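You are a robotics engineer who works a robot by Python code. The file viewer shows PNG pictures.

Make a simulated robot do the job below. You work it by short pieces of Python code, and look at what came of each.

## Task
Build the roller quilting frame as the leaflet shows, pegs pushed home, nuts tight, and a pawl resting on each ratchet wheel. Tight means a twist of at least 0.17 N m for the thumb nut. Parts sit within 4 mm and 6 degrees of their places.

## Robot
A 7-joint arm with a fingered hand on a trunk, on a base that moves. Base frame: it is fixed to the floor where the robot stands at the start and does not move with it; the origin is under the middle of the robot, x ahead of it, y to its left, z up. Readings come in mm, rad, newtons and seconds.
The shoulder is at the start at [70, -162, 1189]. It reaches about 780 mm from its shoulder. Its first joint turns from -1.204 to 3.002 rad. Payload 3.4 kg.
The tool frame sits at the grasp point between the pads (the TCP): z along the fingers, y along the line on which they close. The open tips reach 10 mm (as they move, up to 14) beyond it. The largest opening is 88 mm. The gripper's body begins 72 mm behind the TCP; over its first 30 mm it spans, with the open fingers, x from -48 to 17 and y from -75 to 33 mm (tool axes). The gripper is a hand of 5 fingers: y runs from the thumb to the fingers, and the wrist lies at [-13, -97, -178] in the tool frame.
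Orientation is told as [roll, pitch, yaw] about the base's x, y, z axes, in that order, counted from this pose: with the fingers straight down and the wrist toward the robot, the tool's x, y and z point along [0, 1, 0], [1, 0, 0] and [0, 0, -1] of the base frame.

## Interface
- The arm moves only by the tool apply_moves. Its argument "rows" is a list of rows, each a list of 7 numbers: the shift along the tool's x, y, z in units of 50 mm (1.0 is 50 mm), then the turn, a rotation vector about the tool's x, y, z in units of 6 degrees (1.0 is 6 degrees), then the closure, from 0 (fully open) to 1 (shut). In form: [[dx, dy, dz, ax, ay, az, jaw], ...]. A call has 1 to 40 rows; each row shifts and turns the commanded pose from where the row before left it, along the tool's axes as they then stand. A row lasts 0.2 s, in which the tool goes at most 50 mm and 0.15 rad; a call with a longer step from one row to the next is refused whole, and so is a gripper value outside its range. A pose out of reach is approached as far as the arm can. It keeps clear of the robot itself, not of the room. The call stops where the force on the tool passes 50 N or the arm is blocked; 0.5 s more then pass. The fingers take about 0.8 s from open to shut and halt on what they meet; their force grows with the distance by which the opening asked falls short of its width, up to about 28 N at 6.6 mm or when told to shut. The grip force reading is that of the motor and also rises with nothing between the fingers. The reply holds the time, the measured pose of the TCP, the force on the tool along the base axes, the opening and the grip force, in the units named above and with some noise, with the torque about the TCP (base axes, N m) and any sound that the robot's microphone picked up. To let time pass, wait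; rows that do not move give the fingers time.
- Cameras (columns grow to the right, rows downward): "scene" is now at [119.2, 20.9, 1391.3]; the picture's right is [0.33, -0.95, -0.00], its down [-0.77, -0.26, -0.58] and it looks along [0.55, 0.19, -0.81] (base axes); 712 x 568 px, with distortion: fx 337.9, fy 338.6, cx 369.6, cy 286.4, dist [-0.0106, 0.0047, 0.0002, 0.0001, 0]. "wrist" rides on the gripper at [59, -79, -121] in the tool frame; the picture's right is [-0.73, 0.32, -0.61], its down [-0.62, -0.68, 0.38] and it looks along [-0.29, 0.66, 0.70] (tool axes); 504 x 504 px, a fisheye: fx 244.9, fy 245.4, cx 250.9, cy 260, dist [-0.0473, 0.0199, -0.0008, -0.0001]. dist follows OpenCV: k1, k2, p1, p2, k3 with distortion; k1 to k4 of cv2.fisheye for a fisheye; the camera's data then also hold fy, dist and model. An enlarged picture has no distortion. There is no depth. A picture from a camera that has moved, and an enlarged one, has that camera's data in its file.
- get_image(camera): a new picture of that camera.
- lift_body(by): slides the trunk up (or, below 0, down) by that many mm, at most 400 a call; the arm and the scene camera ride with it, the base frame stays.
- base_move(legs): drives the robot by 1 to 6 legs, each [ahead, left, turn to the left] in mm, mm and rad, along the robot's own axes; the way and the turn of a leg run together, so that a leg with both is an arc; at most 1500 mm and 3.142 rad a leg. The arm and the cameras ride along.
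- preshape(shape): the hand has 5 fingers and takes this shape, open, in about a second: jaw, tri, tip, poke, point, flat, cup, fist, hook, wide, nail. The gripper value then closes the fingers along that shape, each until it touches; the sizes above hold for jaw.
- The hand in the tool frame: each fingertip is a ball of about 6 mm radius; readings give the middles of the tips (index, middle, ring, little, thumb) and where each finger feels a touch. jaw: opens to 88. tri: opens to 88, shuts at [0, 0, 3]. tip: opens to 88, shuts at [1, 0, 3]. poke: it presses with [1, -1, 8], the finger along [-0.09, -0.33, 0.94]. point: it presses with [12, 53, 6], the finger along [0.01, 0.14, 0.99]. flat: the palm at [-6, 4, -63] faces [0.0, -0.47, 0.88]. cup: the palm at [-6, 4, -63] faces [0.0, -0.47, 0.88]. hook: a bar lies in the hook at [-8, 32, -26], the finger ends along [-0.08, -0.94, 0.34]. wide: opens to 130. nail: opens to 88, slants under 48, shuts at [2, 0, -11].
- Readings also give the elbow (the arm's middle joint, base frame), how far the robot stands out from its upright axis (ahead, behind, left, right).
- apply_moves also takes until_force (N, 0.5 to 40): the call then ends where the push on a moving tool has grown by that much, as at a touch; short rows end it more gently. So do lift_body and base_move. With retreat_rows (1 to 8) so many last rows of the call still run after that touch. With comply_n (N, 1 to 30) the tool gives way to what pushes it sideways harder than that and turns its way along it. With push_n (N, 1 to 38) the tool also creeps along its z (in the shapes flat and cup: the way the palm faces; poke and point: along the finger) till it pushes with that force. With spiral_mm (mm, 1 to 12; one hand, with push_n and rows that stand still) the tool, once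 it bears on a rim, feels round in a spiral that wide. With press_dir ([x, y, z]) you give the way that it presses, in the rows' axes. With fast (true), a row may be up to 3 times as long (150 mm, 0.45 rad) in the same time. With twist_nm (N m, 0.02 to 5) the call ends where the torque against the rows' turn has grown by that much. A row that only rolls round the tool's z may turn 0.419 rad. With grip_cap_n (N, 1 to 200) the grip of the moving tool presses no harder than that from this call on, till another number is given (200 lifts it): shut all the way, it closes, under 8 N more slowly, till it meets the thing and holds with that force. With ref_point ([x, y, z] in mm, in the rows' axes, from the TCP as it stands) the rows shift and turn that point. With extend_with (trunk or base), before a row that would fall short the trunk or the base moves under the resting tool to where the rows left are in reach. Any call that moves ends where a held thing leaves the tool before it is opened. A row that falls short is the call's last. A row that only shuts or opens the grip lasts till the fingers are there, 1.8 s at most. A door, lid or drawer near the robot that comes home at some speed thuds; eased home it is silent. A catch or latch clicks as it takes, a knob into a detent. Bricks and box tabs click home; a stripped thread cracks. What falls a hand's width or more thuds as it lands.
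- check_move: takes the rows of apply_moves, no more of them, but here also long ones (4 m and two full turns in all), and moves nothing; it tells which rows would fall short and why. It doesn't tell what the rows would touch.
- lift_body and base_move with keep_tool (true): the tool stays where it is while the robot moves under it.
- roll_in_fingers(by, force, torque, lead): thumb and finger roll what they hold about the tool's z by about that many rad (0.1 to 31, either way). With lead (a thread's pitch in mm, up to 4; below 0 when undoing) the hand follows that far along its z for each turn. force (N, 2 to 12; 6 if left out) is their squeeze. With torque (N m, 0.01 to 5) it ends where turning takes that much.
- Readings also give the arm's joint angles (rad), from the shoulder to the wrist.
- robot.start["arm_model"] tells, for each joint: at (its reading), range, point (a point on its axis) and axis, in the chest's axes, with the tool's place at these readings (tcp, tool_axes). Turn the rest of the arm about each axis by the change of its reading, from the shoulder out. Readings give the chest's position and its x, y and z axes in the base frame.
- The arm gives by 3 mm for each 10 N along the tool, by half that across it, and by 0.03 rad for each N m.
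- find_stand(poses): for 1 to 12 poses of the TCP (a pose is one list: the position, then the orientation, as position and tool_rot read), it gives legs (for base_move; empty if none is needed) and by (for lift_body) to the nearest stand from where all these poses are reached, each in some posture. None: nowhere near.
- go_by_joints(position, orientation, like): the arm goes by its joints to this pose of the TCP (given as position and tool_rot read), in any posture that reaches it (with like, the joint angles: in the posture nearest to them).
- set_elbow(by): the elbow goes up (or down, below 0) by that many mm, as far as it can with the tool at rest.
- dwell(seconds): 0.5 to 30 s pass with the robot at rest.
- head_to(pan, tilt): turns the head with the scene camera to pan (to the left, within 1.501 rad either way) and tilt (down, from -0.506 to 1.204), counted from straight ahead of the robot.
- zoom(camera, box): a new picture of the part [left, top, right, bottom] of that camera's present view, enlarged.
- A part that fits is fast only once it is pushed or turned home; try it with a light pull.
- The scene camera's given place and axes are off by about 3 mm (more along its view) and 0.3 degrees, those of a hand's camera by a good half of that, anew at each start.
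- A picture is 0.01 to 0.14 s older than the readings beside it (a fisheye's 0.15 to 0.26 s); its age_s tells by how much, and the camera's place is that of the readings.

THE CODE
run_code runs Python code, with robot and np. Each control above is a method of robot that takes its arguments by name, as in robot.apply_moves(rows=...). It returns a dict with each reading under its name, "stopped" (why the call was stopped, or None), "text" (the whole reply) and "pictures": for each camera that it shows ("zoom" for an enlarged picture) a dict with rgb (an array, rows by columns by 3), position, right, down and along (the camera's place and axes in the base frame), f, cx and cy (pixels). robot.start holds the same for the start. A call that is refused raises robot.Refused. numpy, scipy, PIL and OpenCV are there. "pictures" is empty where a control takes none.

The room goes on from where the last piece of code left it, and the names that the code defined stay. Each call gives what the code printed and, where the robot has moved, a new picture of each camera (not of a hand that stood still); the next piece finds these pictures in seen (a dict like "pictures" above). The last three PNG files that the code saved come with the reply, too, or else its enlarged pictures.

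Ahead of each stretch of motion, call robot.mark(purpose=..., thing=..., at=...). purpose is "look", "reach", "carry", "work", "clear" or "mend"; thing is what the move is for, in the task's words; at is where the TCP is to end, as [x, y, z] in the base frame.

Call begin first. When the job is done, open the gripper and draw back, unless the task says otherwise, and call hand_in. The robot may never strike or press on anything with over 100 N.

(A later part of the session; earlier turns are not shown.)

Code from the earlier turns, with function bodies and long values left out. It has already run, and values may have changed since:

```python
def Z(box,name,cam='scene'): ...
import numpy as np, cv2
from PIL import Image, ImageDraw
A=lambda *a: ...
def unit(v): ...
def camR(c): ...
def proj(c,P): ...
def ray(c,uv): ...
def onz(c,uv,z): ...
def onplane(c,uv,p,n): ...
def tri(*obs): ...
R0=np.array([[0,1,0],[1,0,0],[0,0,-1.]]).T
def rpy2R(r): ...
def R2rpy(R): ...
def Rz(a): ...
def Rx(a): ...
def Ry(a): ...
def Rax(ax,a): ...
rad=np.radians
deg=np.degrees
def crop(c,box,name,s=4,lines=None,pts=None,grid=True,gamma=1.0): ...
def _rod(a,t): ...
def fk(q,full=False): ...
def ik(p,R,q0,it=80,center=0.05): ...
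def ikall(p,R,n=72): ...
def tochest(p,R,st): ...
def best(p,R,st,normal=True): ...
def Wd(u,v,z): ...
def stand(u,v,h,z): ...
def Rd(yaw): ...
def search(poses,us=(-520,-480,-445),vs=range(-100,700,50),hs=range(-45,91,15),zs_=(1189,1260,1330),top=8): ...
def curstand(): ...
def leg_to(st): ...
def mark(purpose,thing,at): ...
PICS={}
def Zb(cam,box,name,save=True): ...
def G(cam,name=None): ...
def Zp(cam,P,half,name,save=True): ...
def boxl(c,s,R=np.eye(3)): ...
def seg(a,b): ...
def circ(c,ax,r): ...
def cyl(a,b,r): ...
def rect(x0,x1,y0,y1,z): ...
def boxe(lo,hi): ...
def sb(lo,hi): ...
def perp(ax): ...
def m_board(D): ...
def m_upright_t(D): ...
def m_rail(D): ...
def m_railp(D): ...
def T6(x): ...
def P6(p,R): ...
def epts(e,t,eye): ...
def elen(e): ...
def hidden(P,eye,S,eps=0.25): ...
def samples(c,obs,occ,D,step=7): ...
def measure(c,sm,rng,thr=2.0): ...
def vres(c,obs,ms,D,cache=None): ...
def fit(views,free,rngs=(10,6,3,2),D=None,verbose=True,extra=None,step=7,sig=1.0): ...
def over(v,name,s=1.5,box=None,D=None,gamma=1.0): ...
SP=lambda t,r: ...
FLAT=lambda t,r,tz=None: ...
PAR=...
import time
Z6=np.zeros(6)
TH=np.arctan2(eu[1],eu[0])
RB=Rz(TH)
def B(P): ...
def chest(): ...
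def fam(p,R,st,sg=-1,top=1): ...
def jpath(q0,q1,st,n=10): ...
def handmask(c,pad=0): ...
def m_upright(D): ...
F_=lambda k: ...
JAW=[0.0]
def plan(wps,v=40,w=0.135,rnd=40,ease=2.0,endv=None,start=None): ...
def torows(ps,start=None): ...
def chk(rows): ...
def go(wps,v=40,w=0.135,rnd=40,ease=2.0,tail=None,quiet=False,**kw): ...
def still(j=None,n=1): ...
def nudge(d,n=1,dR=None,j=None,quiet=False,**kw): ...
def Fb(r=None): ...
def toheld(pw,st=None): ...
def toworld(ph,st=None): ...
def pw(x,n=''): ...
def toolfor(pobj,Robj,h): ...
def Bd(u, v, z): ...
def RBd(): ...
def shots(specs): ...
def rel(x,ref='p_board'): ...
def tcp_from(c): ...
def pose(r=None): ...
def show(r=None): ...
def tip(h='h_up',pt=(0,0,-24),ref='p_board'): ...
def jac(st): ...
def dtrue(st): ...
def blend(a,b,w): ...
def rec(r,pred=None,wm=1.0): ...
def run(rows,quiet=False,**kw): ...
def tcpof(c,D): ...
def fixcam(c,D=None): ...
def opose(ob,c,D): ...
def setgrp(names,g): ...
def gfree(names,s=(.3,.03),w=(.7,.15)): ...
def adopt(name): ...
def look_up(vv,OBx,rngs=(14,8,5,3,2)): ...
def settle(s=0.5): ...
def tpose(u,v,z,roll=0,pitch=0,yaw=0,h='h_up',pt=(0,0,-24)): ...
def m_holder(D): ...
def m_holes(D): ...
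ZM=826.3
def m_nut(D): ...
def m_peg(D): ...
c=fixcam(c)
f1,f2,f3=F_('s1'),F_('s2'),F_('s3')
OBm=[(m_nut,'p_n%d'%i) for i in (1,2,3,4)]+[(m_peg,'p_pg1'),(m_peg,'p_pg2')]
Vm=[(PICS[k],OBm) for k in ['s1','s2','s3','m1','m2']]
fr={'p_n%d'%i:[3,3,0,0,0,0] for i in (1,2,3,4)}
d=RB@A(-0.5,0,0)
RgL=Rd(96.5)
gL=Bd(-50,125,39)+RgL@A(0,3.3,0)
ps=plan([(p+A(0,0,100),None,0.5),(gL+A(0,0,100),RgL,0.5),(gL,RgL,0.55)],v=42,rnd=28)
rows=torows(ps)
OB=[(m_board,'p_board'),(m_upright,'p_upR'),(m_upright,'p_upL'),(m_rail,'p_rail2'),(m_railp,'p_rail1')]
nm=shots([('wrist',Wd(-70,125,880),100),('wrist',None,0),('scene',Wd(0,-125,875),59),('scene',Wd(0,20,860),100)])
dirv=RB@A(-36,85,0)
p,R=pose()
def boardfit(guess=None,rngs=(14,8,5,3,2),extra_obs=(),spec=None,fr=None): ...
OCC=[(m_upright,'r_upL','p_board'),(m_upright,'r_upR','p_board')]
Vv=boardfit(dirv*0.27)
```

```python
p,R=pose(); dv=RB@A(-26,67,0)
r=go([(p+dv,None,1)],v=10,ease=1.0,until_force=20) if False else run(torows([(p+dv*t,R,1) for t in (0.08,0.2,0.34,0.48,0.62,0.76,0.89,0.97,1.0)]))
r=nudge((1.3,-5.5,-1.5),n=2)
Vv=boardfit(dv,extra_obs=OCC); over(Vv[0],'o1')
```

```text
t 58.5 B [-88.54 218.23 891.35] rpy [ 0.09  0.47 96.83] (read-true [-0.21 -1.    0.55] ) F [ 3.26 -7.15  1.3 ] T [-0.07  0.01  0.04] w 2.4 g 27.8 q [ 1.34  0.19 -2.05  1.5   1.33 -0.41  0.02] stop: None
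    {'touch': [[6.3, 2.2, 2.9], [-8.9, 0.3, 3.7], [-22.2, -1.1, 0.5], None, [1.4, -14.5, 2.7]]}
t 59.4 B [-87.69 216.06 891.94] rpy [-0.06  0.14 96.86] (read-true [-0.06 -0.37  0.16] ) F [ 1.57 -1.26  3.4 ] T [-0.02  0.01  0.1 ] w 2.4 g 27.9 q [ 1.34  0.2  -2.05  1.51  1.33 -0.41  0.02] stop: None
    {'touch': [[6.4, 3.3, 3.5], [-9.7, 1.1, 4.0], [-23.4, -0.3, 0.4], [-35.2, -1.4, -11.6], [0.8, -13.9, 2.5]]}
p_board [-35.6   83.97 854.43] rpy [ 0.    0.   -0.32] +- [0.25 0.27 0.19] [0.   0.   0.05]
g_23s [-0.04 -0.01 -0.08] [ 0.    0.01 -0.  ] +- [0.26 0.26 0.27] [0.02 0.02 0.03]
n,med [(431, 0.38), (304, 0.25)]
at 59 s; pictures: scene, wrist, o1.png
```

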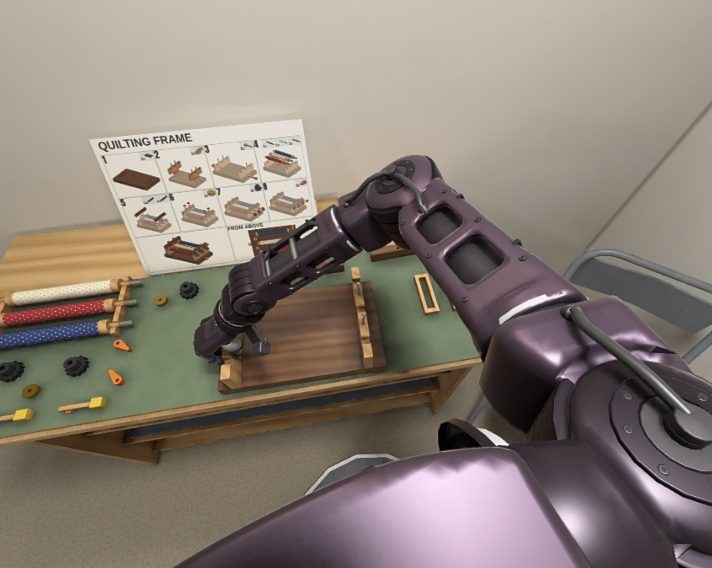

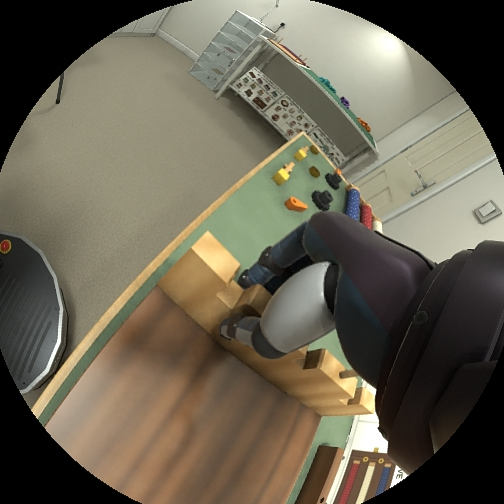

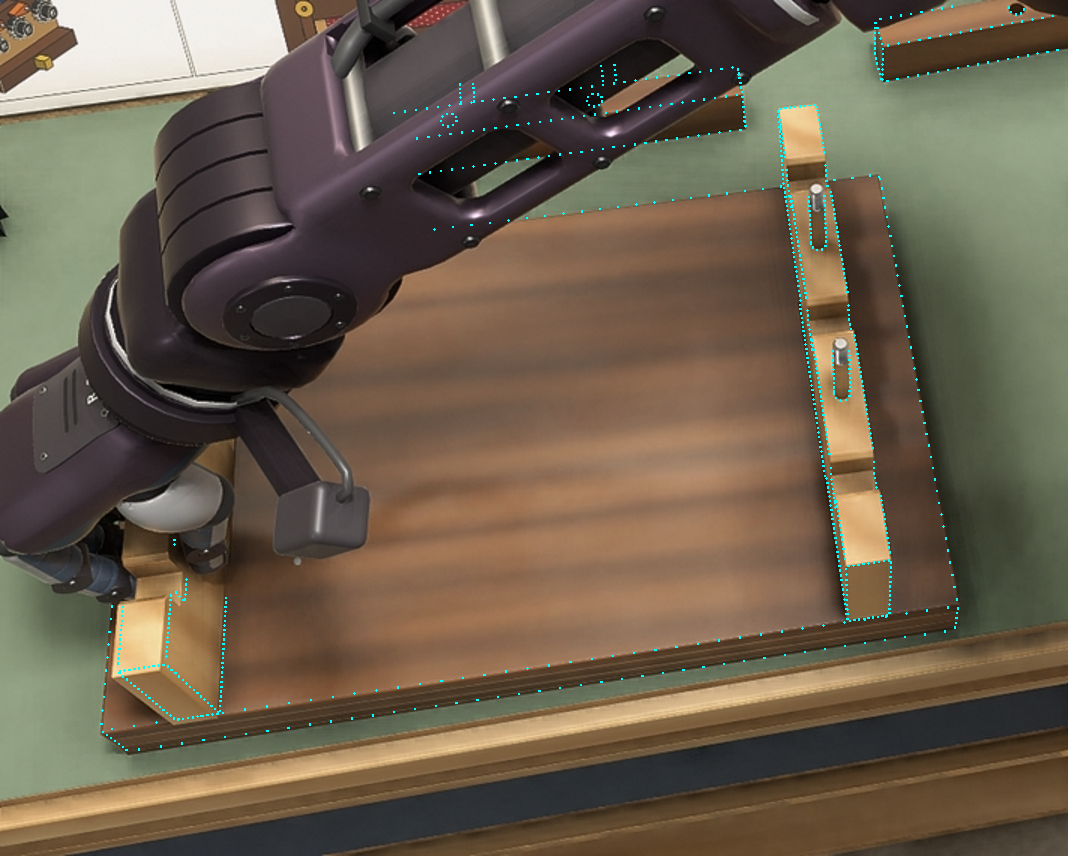

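```python
def best2(p,R,st,sg=0):
    Q,El,m=ikall(*tochest(p,R,st),n=48)
    ok=((El[:,1]<-170)|(El[:,0]>290))&(Q[:,1]<1.45)
    if sg: ok&=Q[:,5]*sg>0
    if not ok.any(): return -1,None,None
    i=np.argmax(np.where(ok,m,-9)); return m[i],Q[i],El[i]
def search(poses,us=(-520,-480,-445),vs=range(-100,700,50),hs=range(-45,91,15),zs_=(1290,),top=6,sg=0):
    out=[]
    for z in zs_:
      for u in us:
        for v in vs:
          for h in hs:
            st=stand(u,v,h,z); ms=[]
            for p,R in poses:
                m=best2(p,R,st,sg)[0]; ms.append(round(float(m),2))
                if m<0: break
            if min(ms)>0: out.append((min(ms),(u,v,h,z),ms))
    out.sort(key=lambda t:-t[0])
    for t in out[:top]: print('  ',t)
    return out
pk2=(Wd(-120,471,837),Rd(0)); pk1=(Wd(-122,601,837),Rd(0))
iR=[(Wd(-36,-150,843),Rd(0)),(Wd(-36,-85,843),Rd(0))]; iL=[(Wd(-35,320,843),Rd(180)),(Wd(-35,253,843),Rd(180))]
print('pk2+right'); search([pk2]+iR,vs=range(200,550,40),hs=range(-15,60,15))
print('pk1+right'); search([pk1]+iR,vs=range(200,550,40),hs=range(-15,60,15))
print('pk2+left'); search([pk2]+iL,vs=range(100,600,40),hs=range(15,106,15))
print('pk1+left'); search([pk1]+iL,vs=range(100,600,40),hs=range(15,106,15))
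print('left'); search(iL,vs=range(100,600,40),hs=range(15,106,15),top=10)
print('pk1'); search([pk1],vs=range(300,640,40),hs=range(0,106,15),top=10)
```

```text
pk2+right
   (0.19, (-520, 280, 15, 1290), [0.19, 1.16, 1.01])
   (0.19, (-520, 360, 0, 1290), [0.19, 0.7, 1.1])
   (0.17, (-520, 200, 30, 1290), [0.17, 0.56, 0.56])
   (0.15, (-520, 240, 15, 1290), [0.15, 1.09, 0.9])
   (0.15, (-520, 320, 0, 1290), [0.15, 0.97, 1.1])
   (0.14, (-520, 200, 45, 1290), [0.14, 0.51, 0.51])
pk1+right
   (0.26, (-520, 200, 45, 1290), [0.26, 0.51, 0.51])
   (0.24, (-520, 240, 45, 1290), [0.24, 0.5, 0.49])
   (0.2, (-520, 280, 30, 1290), [0.2, 0.58, 0.57])
   (0.2, (-520, 280, 45, 1290), [0.2, 0.48, 0.49])
   (0.19, (-480, 200, 45, 1290), [0.19, 0.46, 0.47])
   (0.18, (-520, 320, 30, 1290), [0.18, 0.62, 0.58])
pk2+left
   (0.24, (-445, 500, 30, 1290), [0.24, 0.29, 0.25])
   (0.22, (-520, 220, 105, 1290), [0.32, 0.28, 0.22])
   (0.22, (-480, 460, 45, 1290), [0.22, 0.3, 0.3])
   (0.22, (-445, 580, 15, 1290), [0.27, 0.22, 0.22])
   (0.22, (-445, 580, 30, 1290), [0.22, 0.24, 0.22])
   (0.21, (-520, 380, 90, 1290), [0.21, 0.26, 0.26])
pk1+left
   (0.3, (-520, 100, 90, 1290), [0.3, 0.3, 0.31])
   (0.27, (-520, 100, 75, 1290), [0.31, 0.27, 0.33])
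   (0.26, (-520, 140, 75, 1290), [0.26, 0.3, 0.36])
   (0.26, (-520, 180, 60, 1290), [0.26, 0.27, 0.28])
   (0.25, (-480, 100, 75, 1290), [0.25, 0.38, 0.46])
   (0.24, (-520, 140, 60, 1290), [0.31, 0.24, 0.3])
left
   (0.49, (-445, 140, 75, 1290), [0.52, 0.49])
   (0.48, (-445, 100, 75, 1290), [0.48, 0.5])
   (0.48, (-445, 260, 60, 1290), [0.48, 0.51])
   (0.45, (-445, 180, 75, 1290), [0.49, 0.45])
   (0.45, (-445, 220, 60, 1290), [0.45, 0.49])
   (0.44, (-445, 140, 60, 1290), [0.45, 0.44])
   (0.43, (-480, 140, 75, 1290), [0.43, 0.43])
   (0.42, (-445, 180, 60, 1290), [0.42, 0.47])
   (0.4, (-480, 260, 60, 1290), [0.4, 0.43])
   (0.39, (-480, 180, 60, 1290), [0.39, 0.39])
pk1
   (0.32, (-520, 300, 105, 1290), [0.32])
   (0.31, (-520, 340, 105, 1290), [0.31])
   (0.29, (-520, 380, 105, 1290), [0.29])
   (0.28, (-520, 620, 60, 1290), [0.28])
   (0.27, (-520, 580, 75, 1290), [0.27])
   (0.25, (-520, 620, 45, 1290), [0.25])
   (0.24, (-480, 620, 45, 1290), [0.24])
   (0.24, (-445, 620, 30, 1290), [0.24])
   (0.23, (-480, 300, 105, 1290), [0.23])
   (0.22, (-520, 580, 60, 1290), [0.22])
at 59 s; pictures: none, as the robot has not moved
```

```python
US=(-650,-600,-560,-520)
print('pk2+right'); search([pk2]+iR,us=US,vs=range(200,600,50),hs=range(-30,60,15),zs_=(1290,1360));
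print('pk1+right'); search([pk1]+iR,us=US,vs=range(200,600,50),hs=range(-15,60,15),zs_=(1290,1360));
print('pk1'); search([pk1],us=US,vs=range(400,900,50),hs=range(-15,76,15),zs_=(1290,1360));
print('pk2+left'); search([pk2]+iL,us=(-560,-520,-480,-445),vs=range(0,650,50),hs=range(15,106,15),zs_=(1290,1360));
print('pk1+left'); search([pk1]+iL,us=(-560,-520,-480,-445),vs=range(0,650,50),hs=range(15,106,15),zs_=(1290,1360));
```

```text
pk2+right
   (0.41, (-650, 200, 30, 1290), [0.41, 0.93, 1.17])
   (0.38, (-650, 250, 30, 1290), [0.38, 0.63, 1.0])
   (0.38, (-600, 250, 30, 1360), [0.38, 0.52, 0.94])
   (0.36, (-600, 200, 30, 1360), [0.36, 0.87, 1.11])
   (0.35, (-600, 200, 45, 1360), [0.35, 0.78, 0.75])
   (0.34, (-650, 200, 45, 1290), [0.34, 0.81, 0.67])
pk1+right
   (0.41, (-650, 250, 45, 1290), [0.41, 0.46, 0.7])
   (0.36, (-560, 250, 45, 1360), [0.36, 0.67, 0.85])
   (0.32, (-600, 300, 30, 1290), [0.32, 0.66, 1.07])
   (0.32, (-520, 250, 45, 1360), [0.32, 0.75, 0.75])
   (0.31, (-600, 250, 45, 1290), [0.31, 0.61, 0.59])
   (0.29, (-560, 200, 45, 1290), [0.29, 0.53, 0.53])
pk1
   (1.01, (-650, 850, 30, 1360), [1.01])
   (0.97, (-650, 850, 15, 1360), [0.97])
   (0.96, (-650, 850, 0, 1360), [0.96])
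   (0.89, (-600, 850, 30, 1360), [0.89])
   (0.88, (-600, 850, -15, 1360), [0.88])
   (0.88, (-600, 850, 15, 1360), [0.88])
pk2+left
   (0.43, (-480, 450, 60, 1360), [0.43, 0.51, 0.45])
   (0.43, (-445, 500, 45, 1360), [0.43, 0.45, 0.47])
   (0.4, (-445, 450, 60, 1360), [0.4, 0.6, 0.59])
   (0.38, (-480, 450, 45, 1360), [0.38, 0.4, 0.38])
   (0.38, (-445, 450, 45, 1360), [0.38, 0.45, 0.46])
   (0.35, (-445, 550, 45, 1360), [0.35, 0.48, 0.42])
pk1+left
   (0.45, (-445, 50, 105, 1360), [0.49, 0.45, 0.54])
   (0.37, (-445, 100, 105, 1360), [0.37, 0.53, 0.58])
   (0.36, (-480, 100, 90, 1360), [0.36, 0.41, 0.5])
   (0.35, (-480, 100, 105, 1360), [0.44, 0.35, 0.41])
   (0.35, (-480, 150, 105, 1360), [0.35, 0.4, 0.42])
   (0.33, (-445, 100, 90, 1360), [0.33, 0.55, 0.63])
at 59 s; pictures: none, as the robot has not moved
```

```python
lib12=r'''
def dp(poses,st,q0=None,jump=0.45,show_=True):
    S=[]
    for p,R in poses:
        Q,El,m=ikall(*tochest(p,R,st),n=72); ok=((El[:,1]<-170)|(El[:,0]>290))&(Q[:,1]<1.5)
        if not ok.any():
            if show_: print('unreachable',B(p))
            return -1,None
        S.append((Q[ok],El[ok],m[ok]))
    val=S[0][2].copy(); tot=S[0][2].copy()
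    if q0 is not None: val=np.where(np.abs(S[0][0]-A(q0)).max(1)<0.6,val,-1)
    bk=[]
    for i in range(1,len(S)):
        d=np.abs(S[i][0][:,None]-S[i-1][0][None]).max(2); c=np.where(d<jump,val[None]+1e-3*tot[None]-1e-3*d,-1); j=c.argmax(1); okk=d[np.arange(len(j)),j]<jump
        val=np.where(okk,np.minimum(val[j],S[i][2]),-1); tot=tot[j]+S[i][2]; bk.append(j)
    k=int(np.argmax(val+1e-3*tot)); v=val[k]; idx=[k]
    for j in bk[::-1]: idx.append(j[idx[-1]])
    idx=idx[::-1]; out=[(S[i][0][k],S[i][1][k],S[i][2][k]) for i,k in enumerate(idx)]
    if show_:
        for i in np.unique(np.linspace(0,len(out)-1,7).astype(int)): print('  ',B(poses[i][0]).round(0),out[i][0],out[i][1].round(0),round(float(out[i][2]),2))
    return float(v),out
def dense(wps,v=40,w=0.12):
    return [wps[0]]+[(p,R) for p,R,j in plan([(p,R,0) for p,R in wps[1:]],v=v,w=w,rnd=30,ease=0,start=wps[0])]
'''
open('lib12.py','w').write(lib12); exec(lib12)
path1=dense([(Wd(-122,601,838),Rd(0)),(Wd(-122,601,900),Rd(0)),(Wd(-100,330,985),Rd(0)),(Wd(-36,-150,985),Rd(0)),(Wd(-36,-150,843),Rd(0)),(Wd(-36,-85,843),Rd(0))])
for s in [(-560,250,45,1360),(-600,250,45,1360),(-600,300,35,1360),(-620,280,40,1330),(-650,250,45,1290),(-600,350,30,1340)]:
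    print(s,dp(path1,stand(*s),show_=s==(-600,250,45,1360))[0])
path2=dense([(Wd(-120,471,838),Rd(0)),(Wd(-120,471,900),Rd(0)),(Wd(-80,400,920),Rd(90)),(Wd(-35,325,900),Rd(180)),(Wd(-35,325,843),Rd(180)),(Wd(-35,253,843),Rd(180))])
for s in [(-480,450,60,1360),(-445,500,45,1360),(-460,470,55,1360),(-500,400,70,1360),(-460,470,55,1330)]:
    print(s,dp(path2,stand(*s),show_=s==(-460,470,55,1360))[0])
```

```text
(-560, 250, 45, 1360) -1.0
unreachable [-122.  601.  838.]
(-600, 250, 45, 1360) -1
(-600, 300, 35, 1360) -1
(-620, 280, 40, 1330) -1.0
(-650, 250, 45, 1290) -1.0
(-600, 350, 30, 1340) -1
(-480, 450, 60, 1360) 0.07303167301781999
(-445, 500, 45, 1360) 0.12189170444744635
   [-120.  471.  838.] [-0.72  0.04  0.13  2.02 -0.47 -0.94  1.12] [-113. -177. -250.] 0.43
   [-115.  462.  898.] [-0.81  0.04  0.23  2.27 -0.28 -1.01  0.87] [-135. -179. -232.] 0.25
   [-100.  435.  910.] [-0.8  -0.02  0.66  2.2   0.73 -0.92 -0.48] [-137. -171. -231.] 0.32
   [-82. 403. 916.] [-0.83  0.31  0.74  1.97  1.32 -1.15 -1.21] [-130. -270. -210.] 0.26
   [-65. 375. 913.] [-0.93  0.71  0.57  1.73  1.66 -1.2  -1.73] [ -96. -371. -154.] 0.22
   [-46. 343. 904.] [-0.93  1.47 -0.17  1.52  2.35 -0.89 -2.57] [  57. -466.  -44.] 0.22
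   [-35. 253. 843.] [-0.6   1.09 -0.16  1.09  1.76 -1.3  -2.89] [  10. -431. -136.] 0.11
(-460, 470, 55, 1360) 0.10860315976456247
(-500, 400, 70, 1360) 0.06383098927099429
(-460, 470, 55, 1330) 0.09085484347833961
at 59 s; pictures: none, as the robot has not moved
```

```python
def psearch(path,us,vs,hs,zs_,top=6,ends=None):
    out=[]; ends=ends or [path[0],path[-1]]
    for z in zs_:
      for u in us:
        for v in vs:
          for h in hs:
            st=stand(u,v,h,z)
            if min(best2(p,R,st)[0] for p,R in ends)<0.1: continue
            val,o_=dp(path,st,show_=False)
            if val>0: out.append((round(val,2),(u,v,h,z),o_[0][0].round(1),o_[-1][0].round(1)))
    out.sort(key=lambda t:-t[0])
    for t in out[:top]: print('  ',t)
    return out
t0=time.time()
path1b=dense([(Wd(-120,471,838),Rd(0)),(Wd(-120,471,900),Rd(0)),(Wd(-100,330,985),Rd(0)),(Wd(-36,-150,985),Rd(0)),(Wd(-36,-150,843),Rd(0)),(Wd(-36,-85,843),Rd(0))],v=50)
print('pk2->right'); psearch(path1b,(-680,-620,-560),range(200,550,50),(-15,0,15,30,45),(1290,1360));
print('pk1->right'); psearch(path1,(-680,-620,-560),range(200,550,50),(-15,0,15,30,45),(1290,1360));
print(time.time()-t0)
print('pk2->left'); psearch(path2,(-560,-500,-445),range(150,750,60),(0,20,40,60,80),(1290,1360));
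print(time.time()-t0)
```

```text
pk2->right
   (0.28, (-620, 250, 15, 1290), array([ 1.1, -0.1, -2. ,  1. ,  0.6, -1.1,  1.9]), array([ 0.4,  1.1, -0.8,  1.1,  1. , -0.5,  0.4]))
   (0.27, (-620, 300, 15, 1290), array([ 1.3,  0. , -2.2,  1.2,  0.7, -1.1,  2.1]), array([ 0.3,  1. , -0.4,  0.9,  1.2, -0.6, -0.1]))
   (0.23, (-560, 350, 0, 1290), array([ 1.3, -0.2, -2.3,  1.4,  0.6, -1.1,  2.2]), array([ 0.6,  0.9, -0.8,  1. ,  1.3, -0.6, -0.2]))
   (0.22, (-680, 200, 30, 1290), array([ 1.1,  0. , -1.8,  0.7,  0.7, -1. ,  1.7]), array([ 0.2,  1.1, -0.5,  1. ,  1.1, -0.5,  0.4]))
   (0.21, (-680, 250, 30, 1290), array([ 1.3,  0.2, -2.1,  1. ,  0.8, -1. ,  1.9]), array([ 0.1,  0.9,  0.1,  0.8,  1. , -0.7, -0.2]))
   (0.19, (-560, 250, 15, 1360), array([ 0.8, -0.1, -1.8,  0.9,  0.3, -1.1,  1.8]), array([ 0.1,  0.9, -0.4,  1.1,  0.8, -0.4,  0.3]))
pk1->right
4.290843486785889
pk2->left
   (0.24, (-445, 450, 40, 1360), array([-0.6,  0. , -0.1,  2. , -0.6, -1. ,  1. ]), array([ 0.5,  1.2, -1.6,  1.2,  2. , -1.1, -2.8]))
   (0.19, (-445, 450, 20, 1360), array([-0.4,  0.1, -0.4,  1.9, -0.6, -1.1,  1. ]), array([ 1.1,  0.8, -2.1,  1.1,  2.1, -1.2, -2.8]))
   (0.19, (-445, 570, 20, 1360), array([-0.6,  0.3, -0.2,  2. , -0.3, -0.9,  0.8]), array([ 1. ,  0.9, -2.3,  0.8, -0.8,  1.2, -0. ]))
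   (0.17, (-500, 510, 40, 1360), array([-0.6,  0.1,  0.1,  2. , -0.3, -0.9,  0.8]), array([ 0.8,  1.1, -2.2,  0.7, -0.5,  1.2, -0.1]))
   (0.16, (-500, 150, 40, 1290), array([ 1.3, -0. , -2.3,  1.3,  1. , -1.2,  2.5]), array([ 1.3,  0.6, -2.3,  1. ,  2.5, -1.2, -2.4]))
   (0.15, (-500, 390, 60, 1360), array([-0.5,  0.1,  0.1,  1.9, -0.5, -1.1,  1.1]), array([-0.3,  1.2, -0.5,  1. ,  2. , -1.3, -2.8]))
10.812674045562744
at 59 s; pictures: none, as the robot has not moved
```

```python
p,R=pose(); mark('clear','base board',p+A(0,0,95)); d=RB@A(1.2,-1.0,0)
rows=torows([(p+d,R,1),(p+d+A(0,0,1),R,0.8),(p+d+A(0,0,1.5),R,0.55)])
run(rows,quiet=True)
go([(p+A(0,0,75),None,0.45),(p+RB@A(0,15,100),Rd(70),0.3)],rnd=15)
mark('reach','peg',Wd(-120,471,839))
S2=stand(-610,305,15,1290)
r=rec(robot.base_move(legs=[leg_to(S2)])); show(); print(B(A(*chest()[:2],0)),deg(chest()[2]-TH))
r=rec(robot.preshape(shape='tip')); JAW[0]=0; show(); print(r['fingertips'])
print(dp(path1b,chest()))
```

```text
t 63.7 B [-87.22 231.09 991.36] rpy [ 0.14  0.15 69.89] (read-true [ 0.3   0.28 -0.76] ) F [0.18 0.37 0.9 ] T [ 0.01 -0.    0.03] w 63.6 g 0.0 q [ 1.44  0.24 -1.83  1.83  0.85 -0.86  0.93] stop: None
t 66.3 B [-229.06  539.87  990.23] rpy [ 0.26  0.25 69.78] (read-true [-0.37 -0.25 -0.23] ) F [0.16 0.27 0.6 ] T [-0.03 -0.03  0.01] w 63.6 g 0.0 q [ 1.44  0.24 -1.83  1.83  0.85 -0.86  0.93] stop: None
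[-611.5   301.23    0.  ] 15.182420401911934
t 67.2 B [-227.57  539.86  990.42] rpy [ 0.28  0.23 69.8 ] (read-true [ 0.46  0.07 -0.42] ) F [-0.12 -0.08  0.8 ] T [ 0.02 -0.   -0.01] w 81.2 g 0.2 q [ 1.44  0.24 -1.83  1.83  0.85 -0.86  0.93] stop: None
[[-0.6, 48.3, 1.7], [-6.9, -2.5, -37.7], [-21.2, -5.0, -42.3], [-31.0, -7.3, -47.2], [-0.4, -49.9, 1.3]]
   [-120.  471.  838.] [ 1.29  0.03 -2.2   1.3   0.69 -1.1   2.09] [ 362. -145. -103.] 0.31
   [-120.  470.  883.] [ 1.45  0.03 -2.26  1.45  0.79 -1.12  2.15] [ 375. -147.  -55.] 0.3
   [-102.  347.  974.] [ 1.74  0.45 -2.3   1.94  0.76 -1.14  2.12] [ 356. -276.   29.] 0.27
   [-83. 202. 985.] [ 1.39  1.08 -1.81  2.06  0.62 -1.16  1.55] [ 237. -418.  -37.] 0.25
   [-57.   8. 985.] [ 0.43  1.44 -0.74  1.77  0.91 -0.78  0.82] [ 114. -463.  -46.] 0.63
   [ -38. -138.  981.] [ 0.45  1.45 -0.77  1.22  1.6  -0.59 -0.04] [ 112. -464.  -41.] 0.82
   [-36. -85. 843.] [ 0.25  1.04 -0.47  1.03  1.22 -0.53 -0.03] [ 136. -420. -155.] 0.89
(0.25073893927857727, [(array([ 1.29,  0.03, -2.2 ,  1.3 ,  0.69, -1.1 ,  2.09]), array([ 361.97, -144.72, -102.87]), np.float64(0.31311931398187953)), (array([ 1.37,  0.01, -2.27,  1.35,  0.75, -1.08,  2.15]), array([ 368.68, -140.27,  -80.5 ]), np.float64(0.29333488209782876)), (array([ 1.41,  0.02, -2.27,  1.4 ,  0.77, -1.1 ,  2.15]), array([ 372.  , -143.5 ,  -67.87]), np.float64(0.2989368436316182)), (array([ 1.45,  0.03, -2.26,  1.45,  0.79, -1.12,  2.15]), array([ 374.71, -147.34,  -55.47]), np.float64(0.2958970423512777)), (array([ 1.49,  0.05, -2.26,  1.5 ,  0.81, -1.13,  2.16]), array([ 376.81, -153.18,  -43.62]), np.float64(0.28677260588414777)), (array([ 1.6 ,  0.15, -2.31,  1.67,  0.81, -1.12,  2.2 ]), array([ 378.85, -184.38,   -8.84]), np.float64(0.2600871923798107)), (array([ 1.67,  0.3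 , -2.3 ,  1.82,  0.78, -1.14,  2.17]), array([ 371.55, -230.36,   11.16]), np.float64(0.2677247743977138)), (array([ 1.74,  0.45, -2.3 ,  1.94,  0.76, -1.14,  2.12]), array([ 355.83, -275.84,   29.01]), np.float64(0.26640855983946166)), (array([ 1.71,  0.66, -2.23,  2.02,  0.7 , -1.16,  1.98]), array([ 327.24, -331.25,   19.51]), np.float64(0.25073893927857727)), (array([ 1.64,  0.86, -2.13,  2.05,  0.64, -1.15,  1.81]), array([ 289.02, -378.72,    0.41]), np.float64(0.26143986233540106)), (array([ 1.39,  1.08, -1.81,  2.06,  0.62, -1.16,  1.55]), array([ 236.52, -418.12,  -37.35]), np.float64(0.2509434000739732)), (array([ 1.1 ,  1.21, -1.46,  2.03,  0.63, -1.11,  1.33]), array([ 190.79, -438.96,  -57.6 ]), np.float64(0.30038484210633465)), (array([ 0.87,  1.31, -1.2 ,  1.97,  0.69, -1.02,  1.16]), array([ 156.42, -451.08,  -59.43]), np.float64(0.3984574352752559)), (array([ 0.54,  1.37, -0.83,  1.89,  0.78, -0.92,  0.97]), array([ 128.63, -457.57,  -61.24]), np.float64(0.4915631868533441)), (array([ 0.43,  1.44, -0.74,  1.77,  0.91, -0.78,  0.82]), array([ 113.97, -462.77,  -46.27]), np.float64(0.6301973392283586)), (array([ 0.43,  1.49, -0.78,  1.63,  1.09, -0.65,  0.62]), array([ 107.31, -465.39,  -33.15]), np.float64(0.7588304403644996)), (array([ 0.26,  1.48, -0.59,  1.45,  1.32, -0.61,  0.31]), array([ 104.15, -465.4 ,  -36.31]), np.float64(0.8051495208668209)), (array([ 0.45,  1.45, -0.77,  1.22,  1.6 , -0.59, -0.04]), array([ 112.43, -463.72,  -41.25]), np.float64(0.8243886604863944)), (array([ 0.45,  1.34, -0.8 ,  1.05,  1.7 , -0.54, -0.22]), array([ 126.69, -455.57,  -71.77]), np.float64(0.8717622235889175)), (array([ 0.39,  1.19, -0.67,  0.87,  1.7 , -0.54, -0.38]), array([ 140.66, -439.26, -112.84]), np.float64(0.8394486967886114)), (array([ 0.36,  1.04, -0.54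,  0.77,  1.59, -0.53, -0.45]), array([ 152.29, -418.88, -148.05]), np.float64(0.7319948867494708)), (array([ 0.25,  1.04, -0.47,  1.03,  1.22, -0.53, -0.03]), array([ 135.97, -419.57, -154.87]), np.float64(0.8851243857309332))])
at 67 s; pictures: scene, wrist
```

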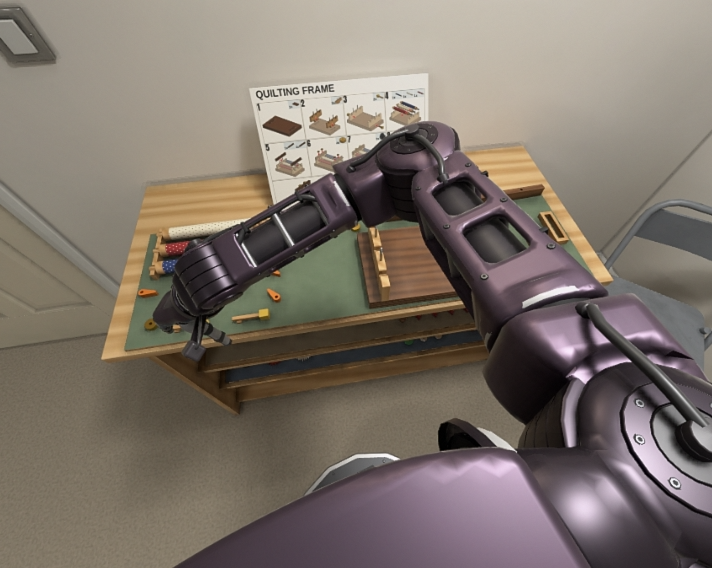

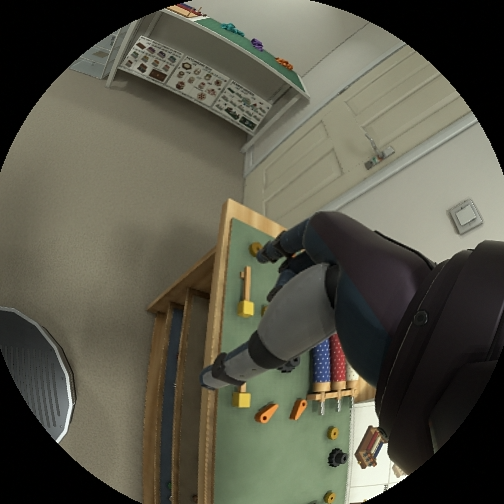

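```python
def yawof(x): R=T6(x)[1]; return np.arctan2(R[1,0],R[0,0])
pp=PAR['p_pg2'][:3].copy(); Rp=Rz(yawof(PAR['p_pg2']))@R0
ps=plan([(pp+RB@A(-8,5,75),Rp,0.5),(pp+A(0,0,32),Rp,0.58)],rnd=30)
rows=torows(ps); print(len(rows),chk(rows))
r=run(rows+still(0.58,1)); print(r['fingertips'])
nm=shots([('wrist',pp+RB@A(0,25,0),80),('wrist',None,0),('scene',pp+RB@A(0,25,0),59)])
OBp=[(m_peg,'p_pg1'),(m_peg,'p_pg2'),(m_nut,'p_n2'),(m_nut,'p_n1')]
Vv=[(PICS[k],OBp) for k in nm]
fit(Vv,{**gfree(nm,s=(1,.1),w=(1.5,.2))},rngs=(12,8,5,3,2),step=4)
over(Vv[0],'o1'); over(Vv[2],'o2')
```

```text
13 every row is in reach
fingertips at the last pose, as now bent (base frame): [[425.0, 526.0, 866.0], [376.0, 507.0, 907.0], [377.0, 493.0, 912.0], [377.0, 484.0, 918.0], [328.0, 504.0, 867.0]]
t 70.7 B [-120.33  470.39  868.14] rpy [-0.04 -0.14  0.68] (read-true [-0.63 -0.25  0.06] ) F [ 1.21 -0.57 -0.6 ] T [ 0.02  0.03 -0.01] w 34.6 g 0.0 q [ 1.23  0.13 -1.97  1.4   0.59 -1.26  1.94] stop: None
[[0.1, 23.9, 3.2], [-8.2, -3.5, -40.3], [-20.9, -5.1, -45.5], [-30.6, -6.8, -52.9], [0.0, -25.2, 3.1]]
g_24w [0.94 0.1  0.87] [-0.02  0.01 -0.01] +- [0.24 0.13 0.36] [0.14 0.19 0.1 ]
g_24s [0.05 0.03 0.15] [ 0.01 -0.01 -0.  ] +- [0.84 0.82 0.93] [0.06 0.07 0.08]
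n,med [(215, 0.42), (246, 0.29), (42, 0.6)]
at 71 s; pictures: scene, wrist, o1.png, o2.png
```

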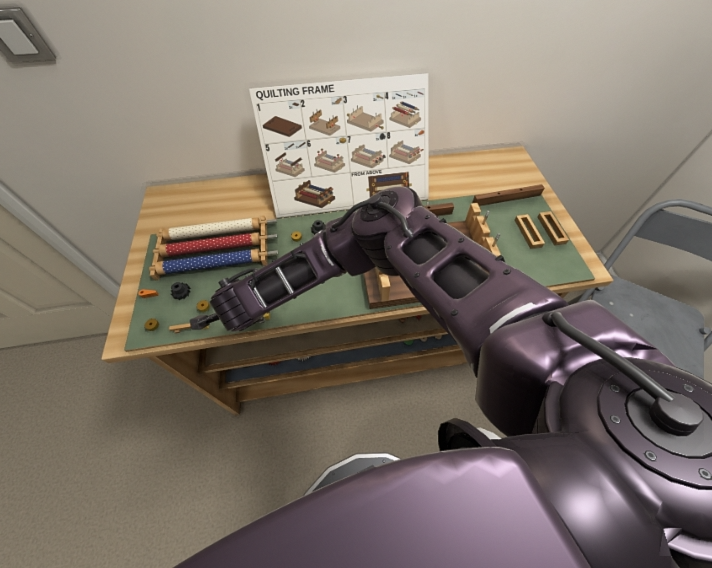

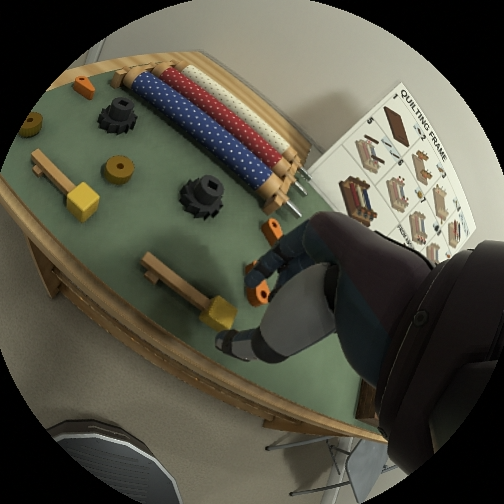

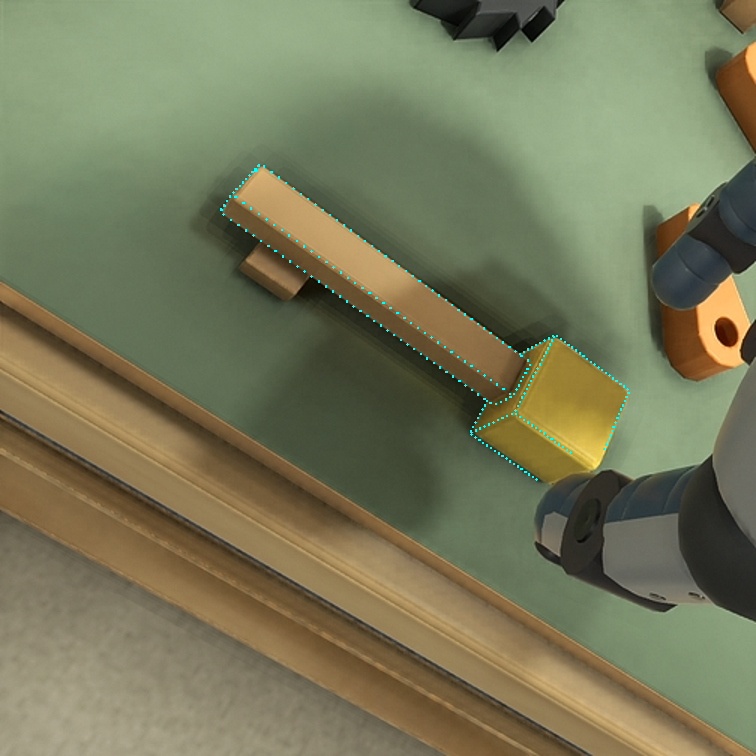

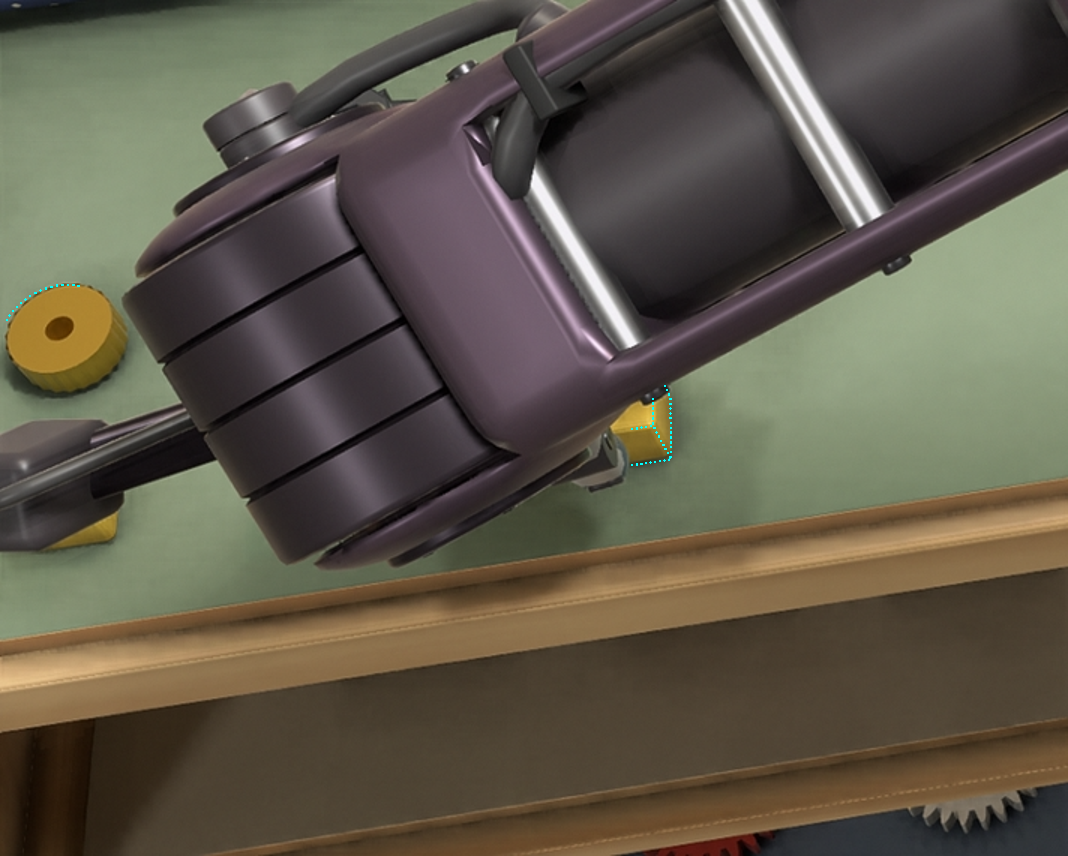

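```python
for n,P,h_ in [('t1',Wd(-35,537,838),42),('t2',Wd(-28,662,838),42),('t3',Wd(60,460,850),50),('t4',Wd(60,700,850),50),('t5',Wd(80,580,850),100),('t6',Wd(-50,450,835),50)]: Zp('wrist',P,h_,n,False)
setgrp(['t1','t2','t3','t4','t5','t6'],'24')
fr={'p_pg1':FLAT(3,2,1),'p_pg2':FLAT(3,2,1),'peg':[2,2,1,4],'p_n1':[3,3,0,0,0,0],'p_n2':[3,3,0,0,0,0],'g_24w':(SP(.8,.15),Z6)}
fit(Vv[:2]+[(PICS[k],OBp) for k in ['s1','s2','m1']],fr,rngs=(4,3,2),step=4); adopt(nm[0])
pp=PAR['p_pg2'][:3].copy(); Rp=Rz(yawof(PAR['p_pg2']))@R0; gp=pp+A(0,0,3.3)+Rp@A(0,0.5,0)
r=go([(gp,Rp,0.62)],v=14,tail=still(1.0,1),grip_cap_n=20); print(B(gp),r['fingertips'])
PAR['h_peg']=toheld(PAR['p_pg2'])
for k in ['t1','t3','t6']: Image.fromarray(PICS[k]['rgb']).resize((756,756),Image.BICUBIC).save(k+'.png')
```

```text
p_pg1 [-121.6   601.57  835.98] rpy [0.   0.   0.63] +- [0.19 0.56 0.5 ] [0.   0.   0.15]
p_pg2 [-119.5   471.33  835.88] rpy [0.  0.  0.7] +- [0.1  0.23 0.26] [0.   0.   0.09]
peg [17.41 18.73  7.55 58.72] +- [0.08 0.13 0.06 0.16]
p_n1 [-104.79  712.24  826.3 ] rpy [0. 0. 0.] +- [0.1  0.14 0.  ] [0. 0. 0.]
p_n2 [-74.85 607.68 826.3 ] rpy [0. 0. 0.] +- [0.09 0.11 0.  ] [0. 0. 0.]
g_24w [0.99 0.23 0.64] [ 0.   -0.01 -0.02] +- [0.23 0.26 0.4 ] [0.11 0.15 0.09]
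n,med [(215, 0.37), (244, 0.29), (513, 0.45), (231, 0.46), (370, 0.48)]
t 72.6 B [-119.37  471.28  839.04] rpy [ 0.01 -0.02  0.7 ] (read-true [-1.84  0.05 -1.04] ) F [-0.7  -0.87  4.3 ] T [-0.02  0.04 -0.02] w 14.3 g 0.0 q [ 1.16  0.1  -1.98  1.3   0.55 -1.2   1.94] stop: None
    {'touch': [[1.9, 17.2, 11.3], None, None, None, [3.8, -18.6, 11.2]]}
[-119.    471.33  839.18] [[0.0, 14.7, 4.2], [-8.2, -3.5, -40.3], [-20.9, -5.1, -45.5], [-30.6, -6.8, -52.9], [-0.2, -16.4, 2.7]]
at 73 s; pictures: scene, wrist, t1.png, t3.png, t6.png
```

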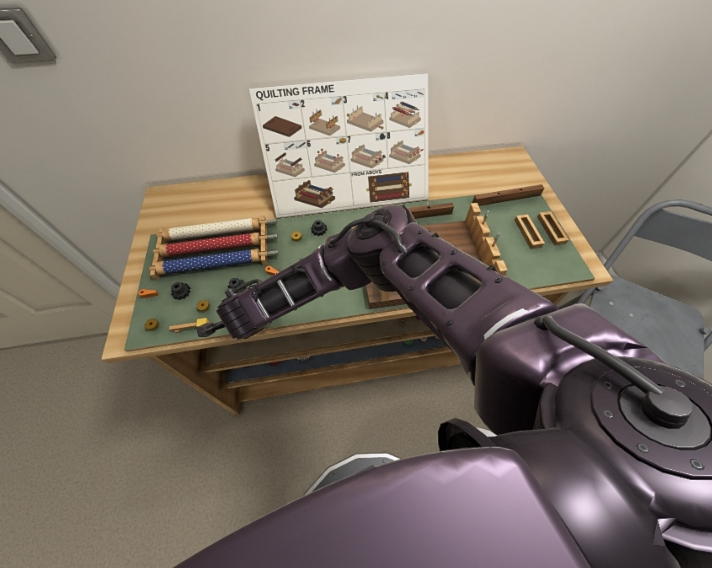

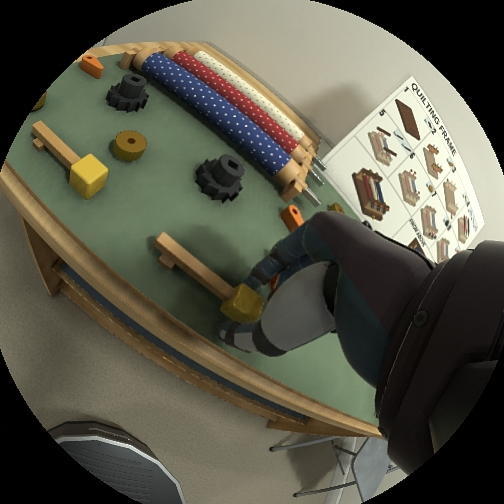

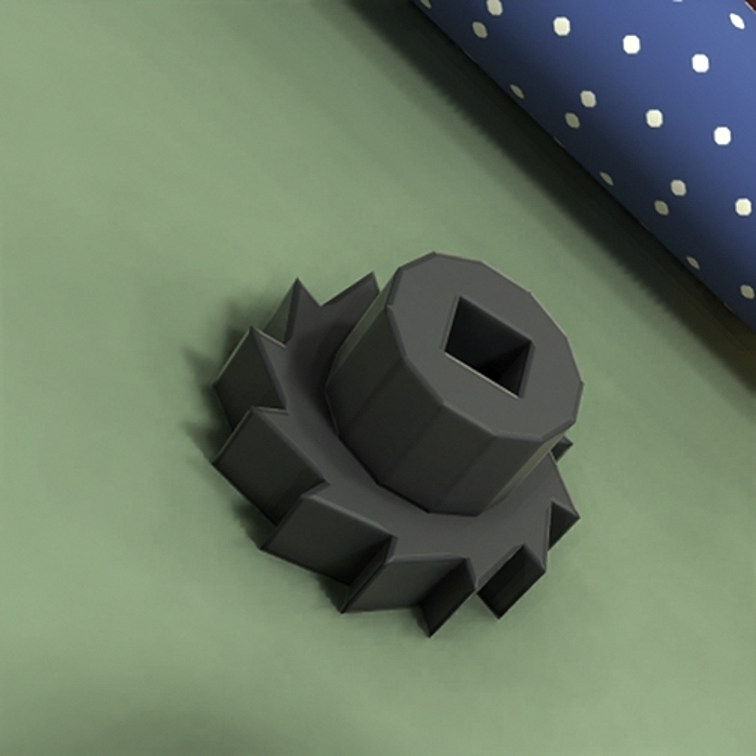

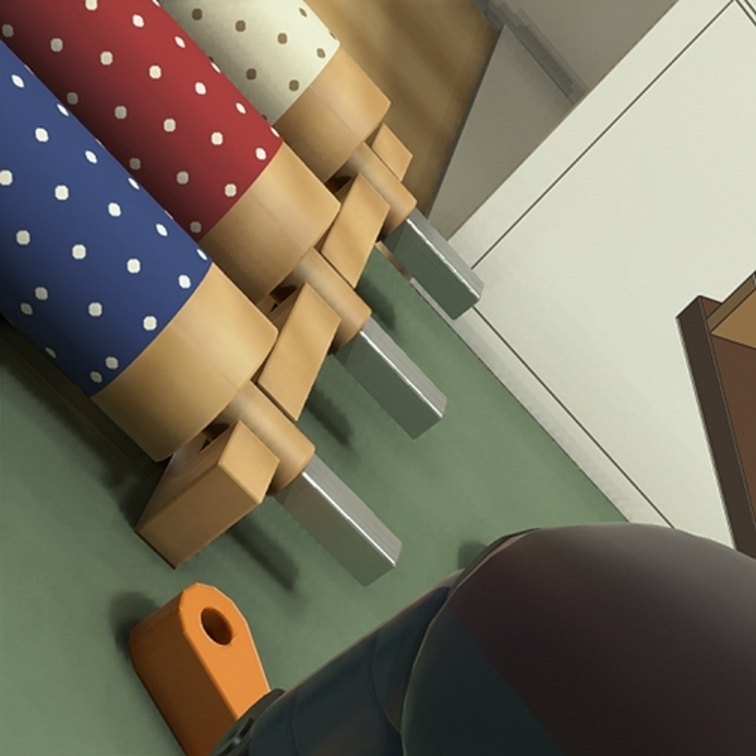

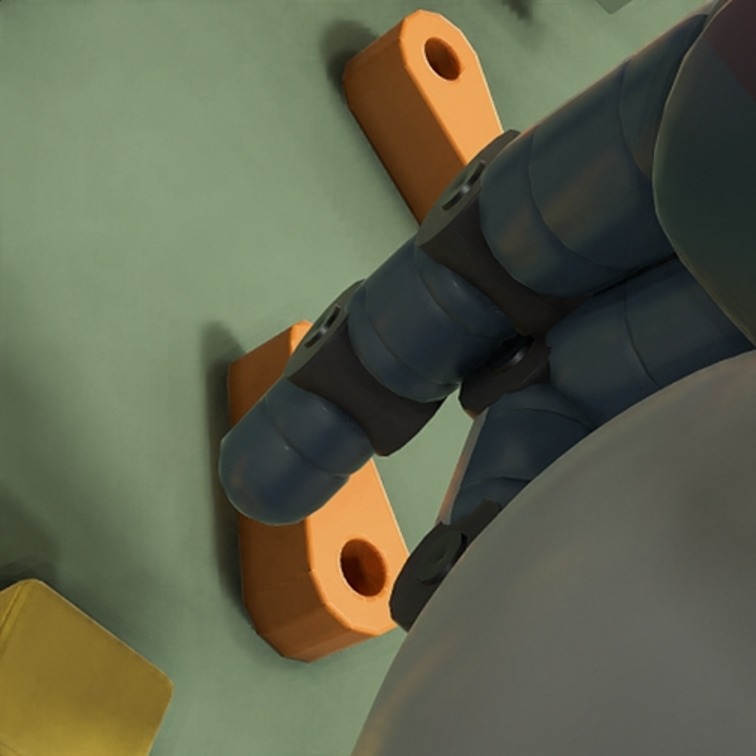

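```python
r=nudge((0,0,2.4),n=1,j=1.0); r=run(still(1.0,3)); print(r['fingertips'])
```

```text
t 73.4 B [-119.48  471.21  841.35] rpy [-0.   -0.03  0.7 ] (read-true [-0.8  -0.29 -0.75] ) F [ 0.33 -0.38 -0.4 ] T [ 0.02 -0.01 -0.01] w 10.1 g 19.5 q [ 1.16  0.1  -1.98  1.31  0.55 -1.2   1.94] stop: None
    {'touch': [[-0.3, 9.1, 2.2], None, None, None, [-0.2, -9.1, 2.8]]}
t 74.1 B [-119.54  471.14  841.29] rpy [-0.01 -0.04  0.69] (read-true [-0.54 -0.27 -0.59] ) F [-0.02 -0.18 -0.07] T [0. 0. 0.] w 10.0 g 20.6 q [ 1.16  0.1  -1.98  1.31  0.55 -1.2   1.94] stop: None
    {'touch': [[0.1, 9.5, 4.0], None, None, None, [-0.9, -8.1, 3.3]]}
[[-0.4, 11.7, 2.5], [-7.3, -2.5, -47.7], [-20.3, -5.2, -52.5], [-31.1, -5.9, -58.0], [0.2, -11.4, 3.0]]
at 74 s; pictures: scene, wrist
```

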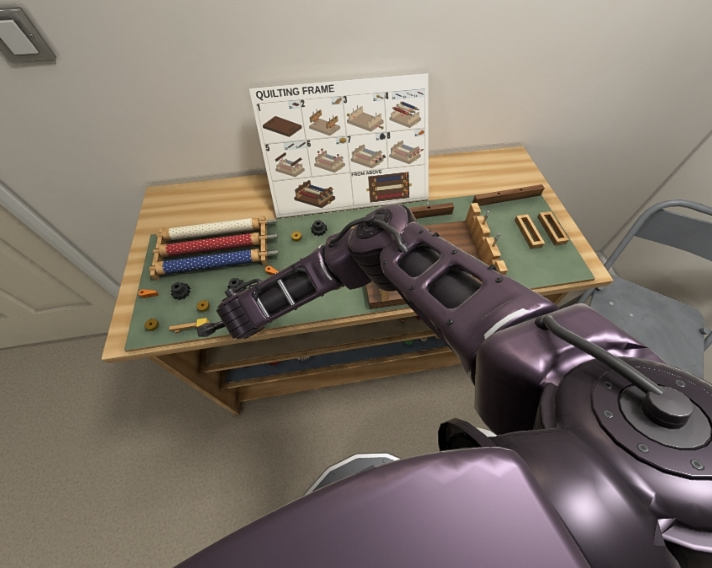

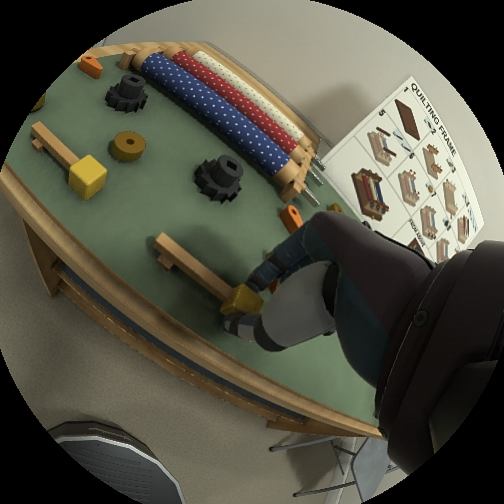

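```python
D=dict(PAR); D['p_board']=PAR['p_board0'].copy(); D['hole']=A(9,9,-12)
OBk=[(m_board,'p_board'),(m_holes,'p_board')]
Vk=[(PICS['k1'],OBk,[(m_upright,'p_upR')]),(PICS['s20_0'],OBk,[(m_upright,'p_upR')])]+[(PICS[k],OBk,[(m_upright_t,'p_upA')]) for k in ['w2','w4']]+[(PICS[k],OBk,[(m_upright_t,'h_up','held')]) for k in ['s14_0','s11_0']]
fit(Vk,{'hole':2},rngs=(5,3,2,2),step=2,D=D)
p0,R0b=T6(D['p_board'])
for k,box,s,n in [('w2',(30,270,200,390),6,'o1'),('k1',(260,140,380,240),8,'o2')]:
    over([v for v in Vk if v[0] is PICS[k]][0],n,s=s,box=box,D=D,gamma=0.6)
```

```text
hole [  8.11   8.62 -12.54] +- [0.33 0.36 0.18]
n,med [(97, 0.54), (197, 0.3), (277, 0.33), (322, 0.25), (216, 0.42), (214, 0.42)]
at 74 s; pictures: o1.png, o2.png
```

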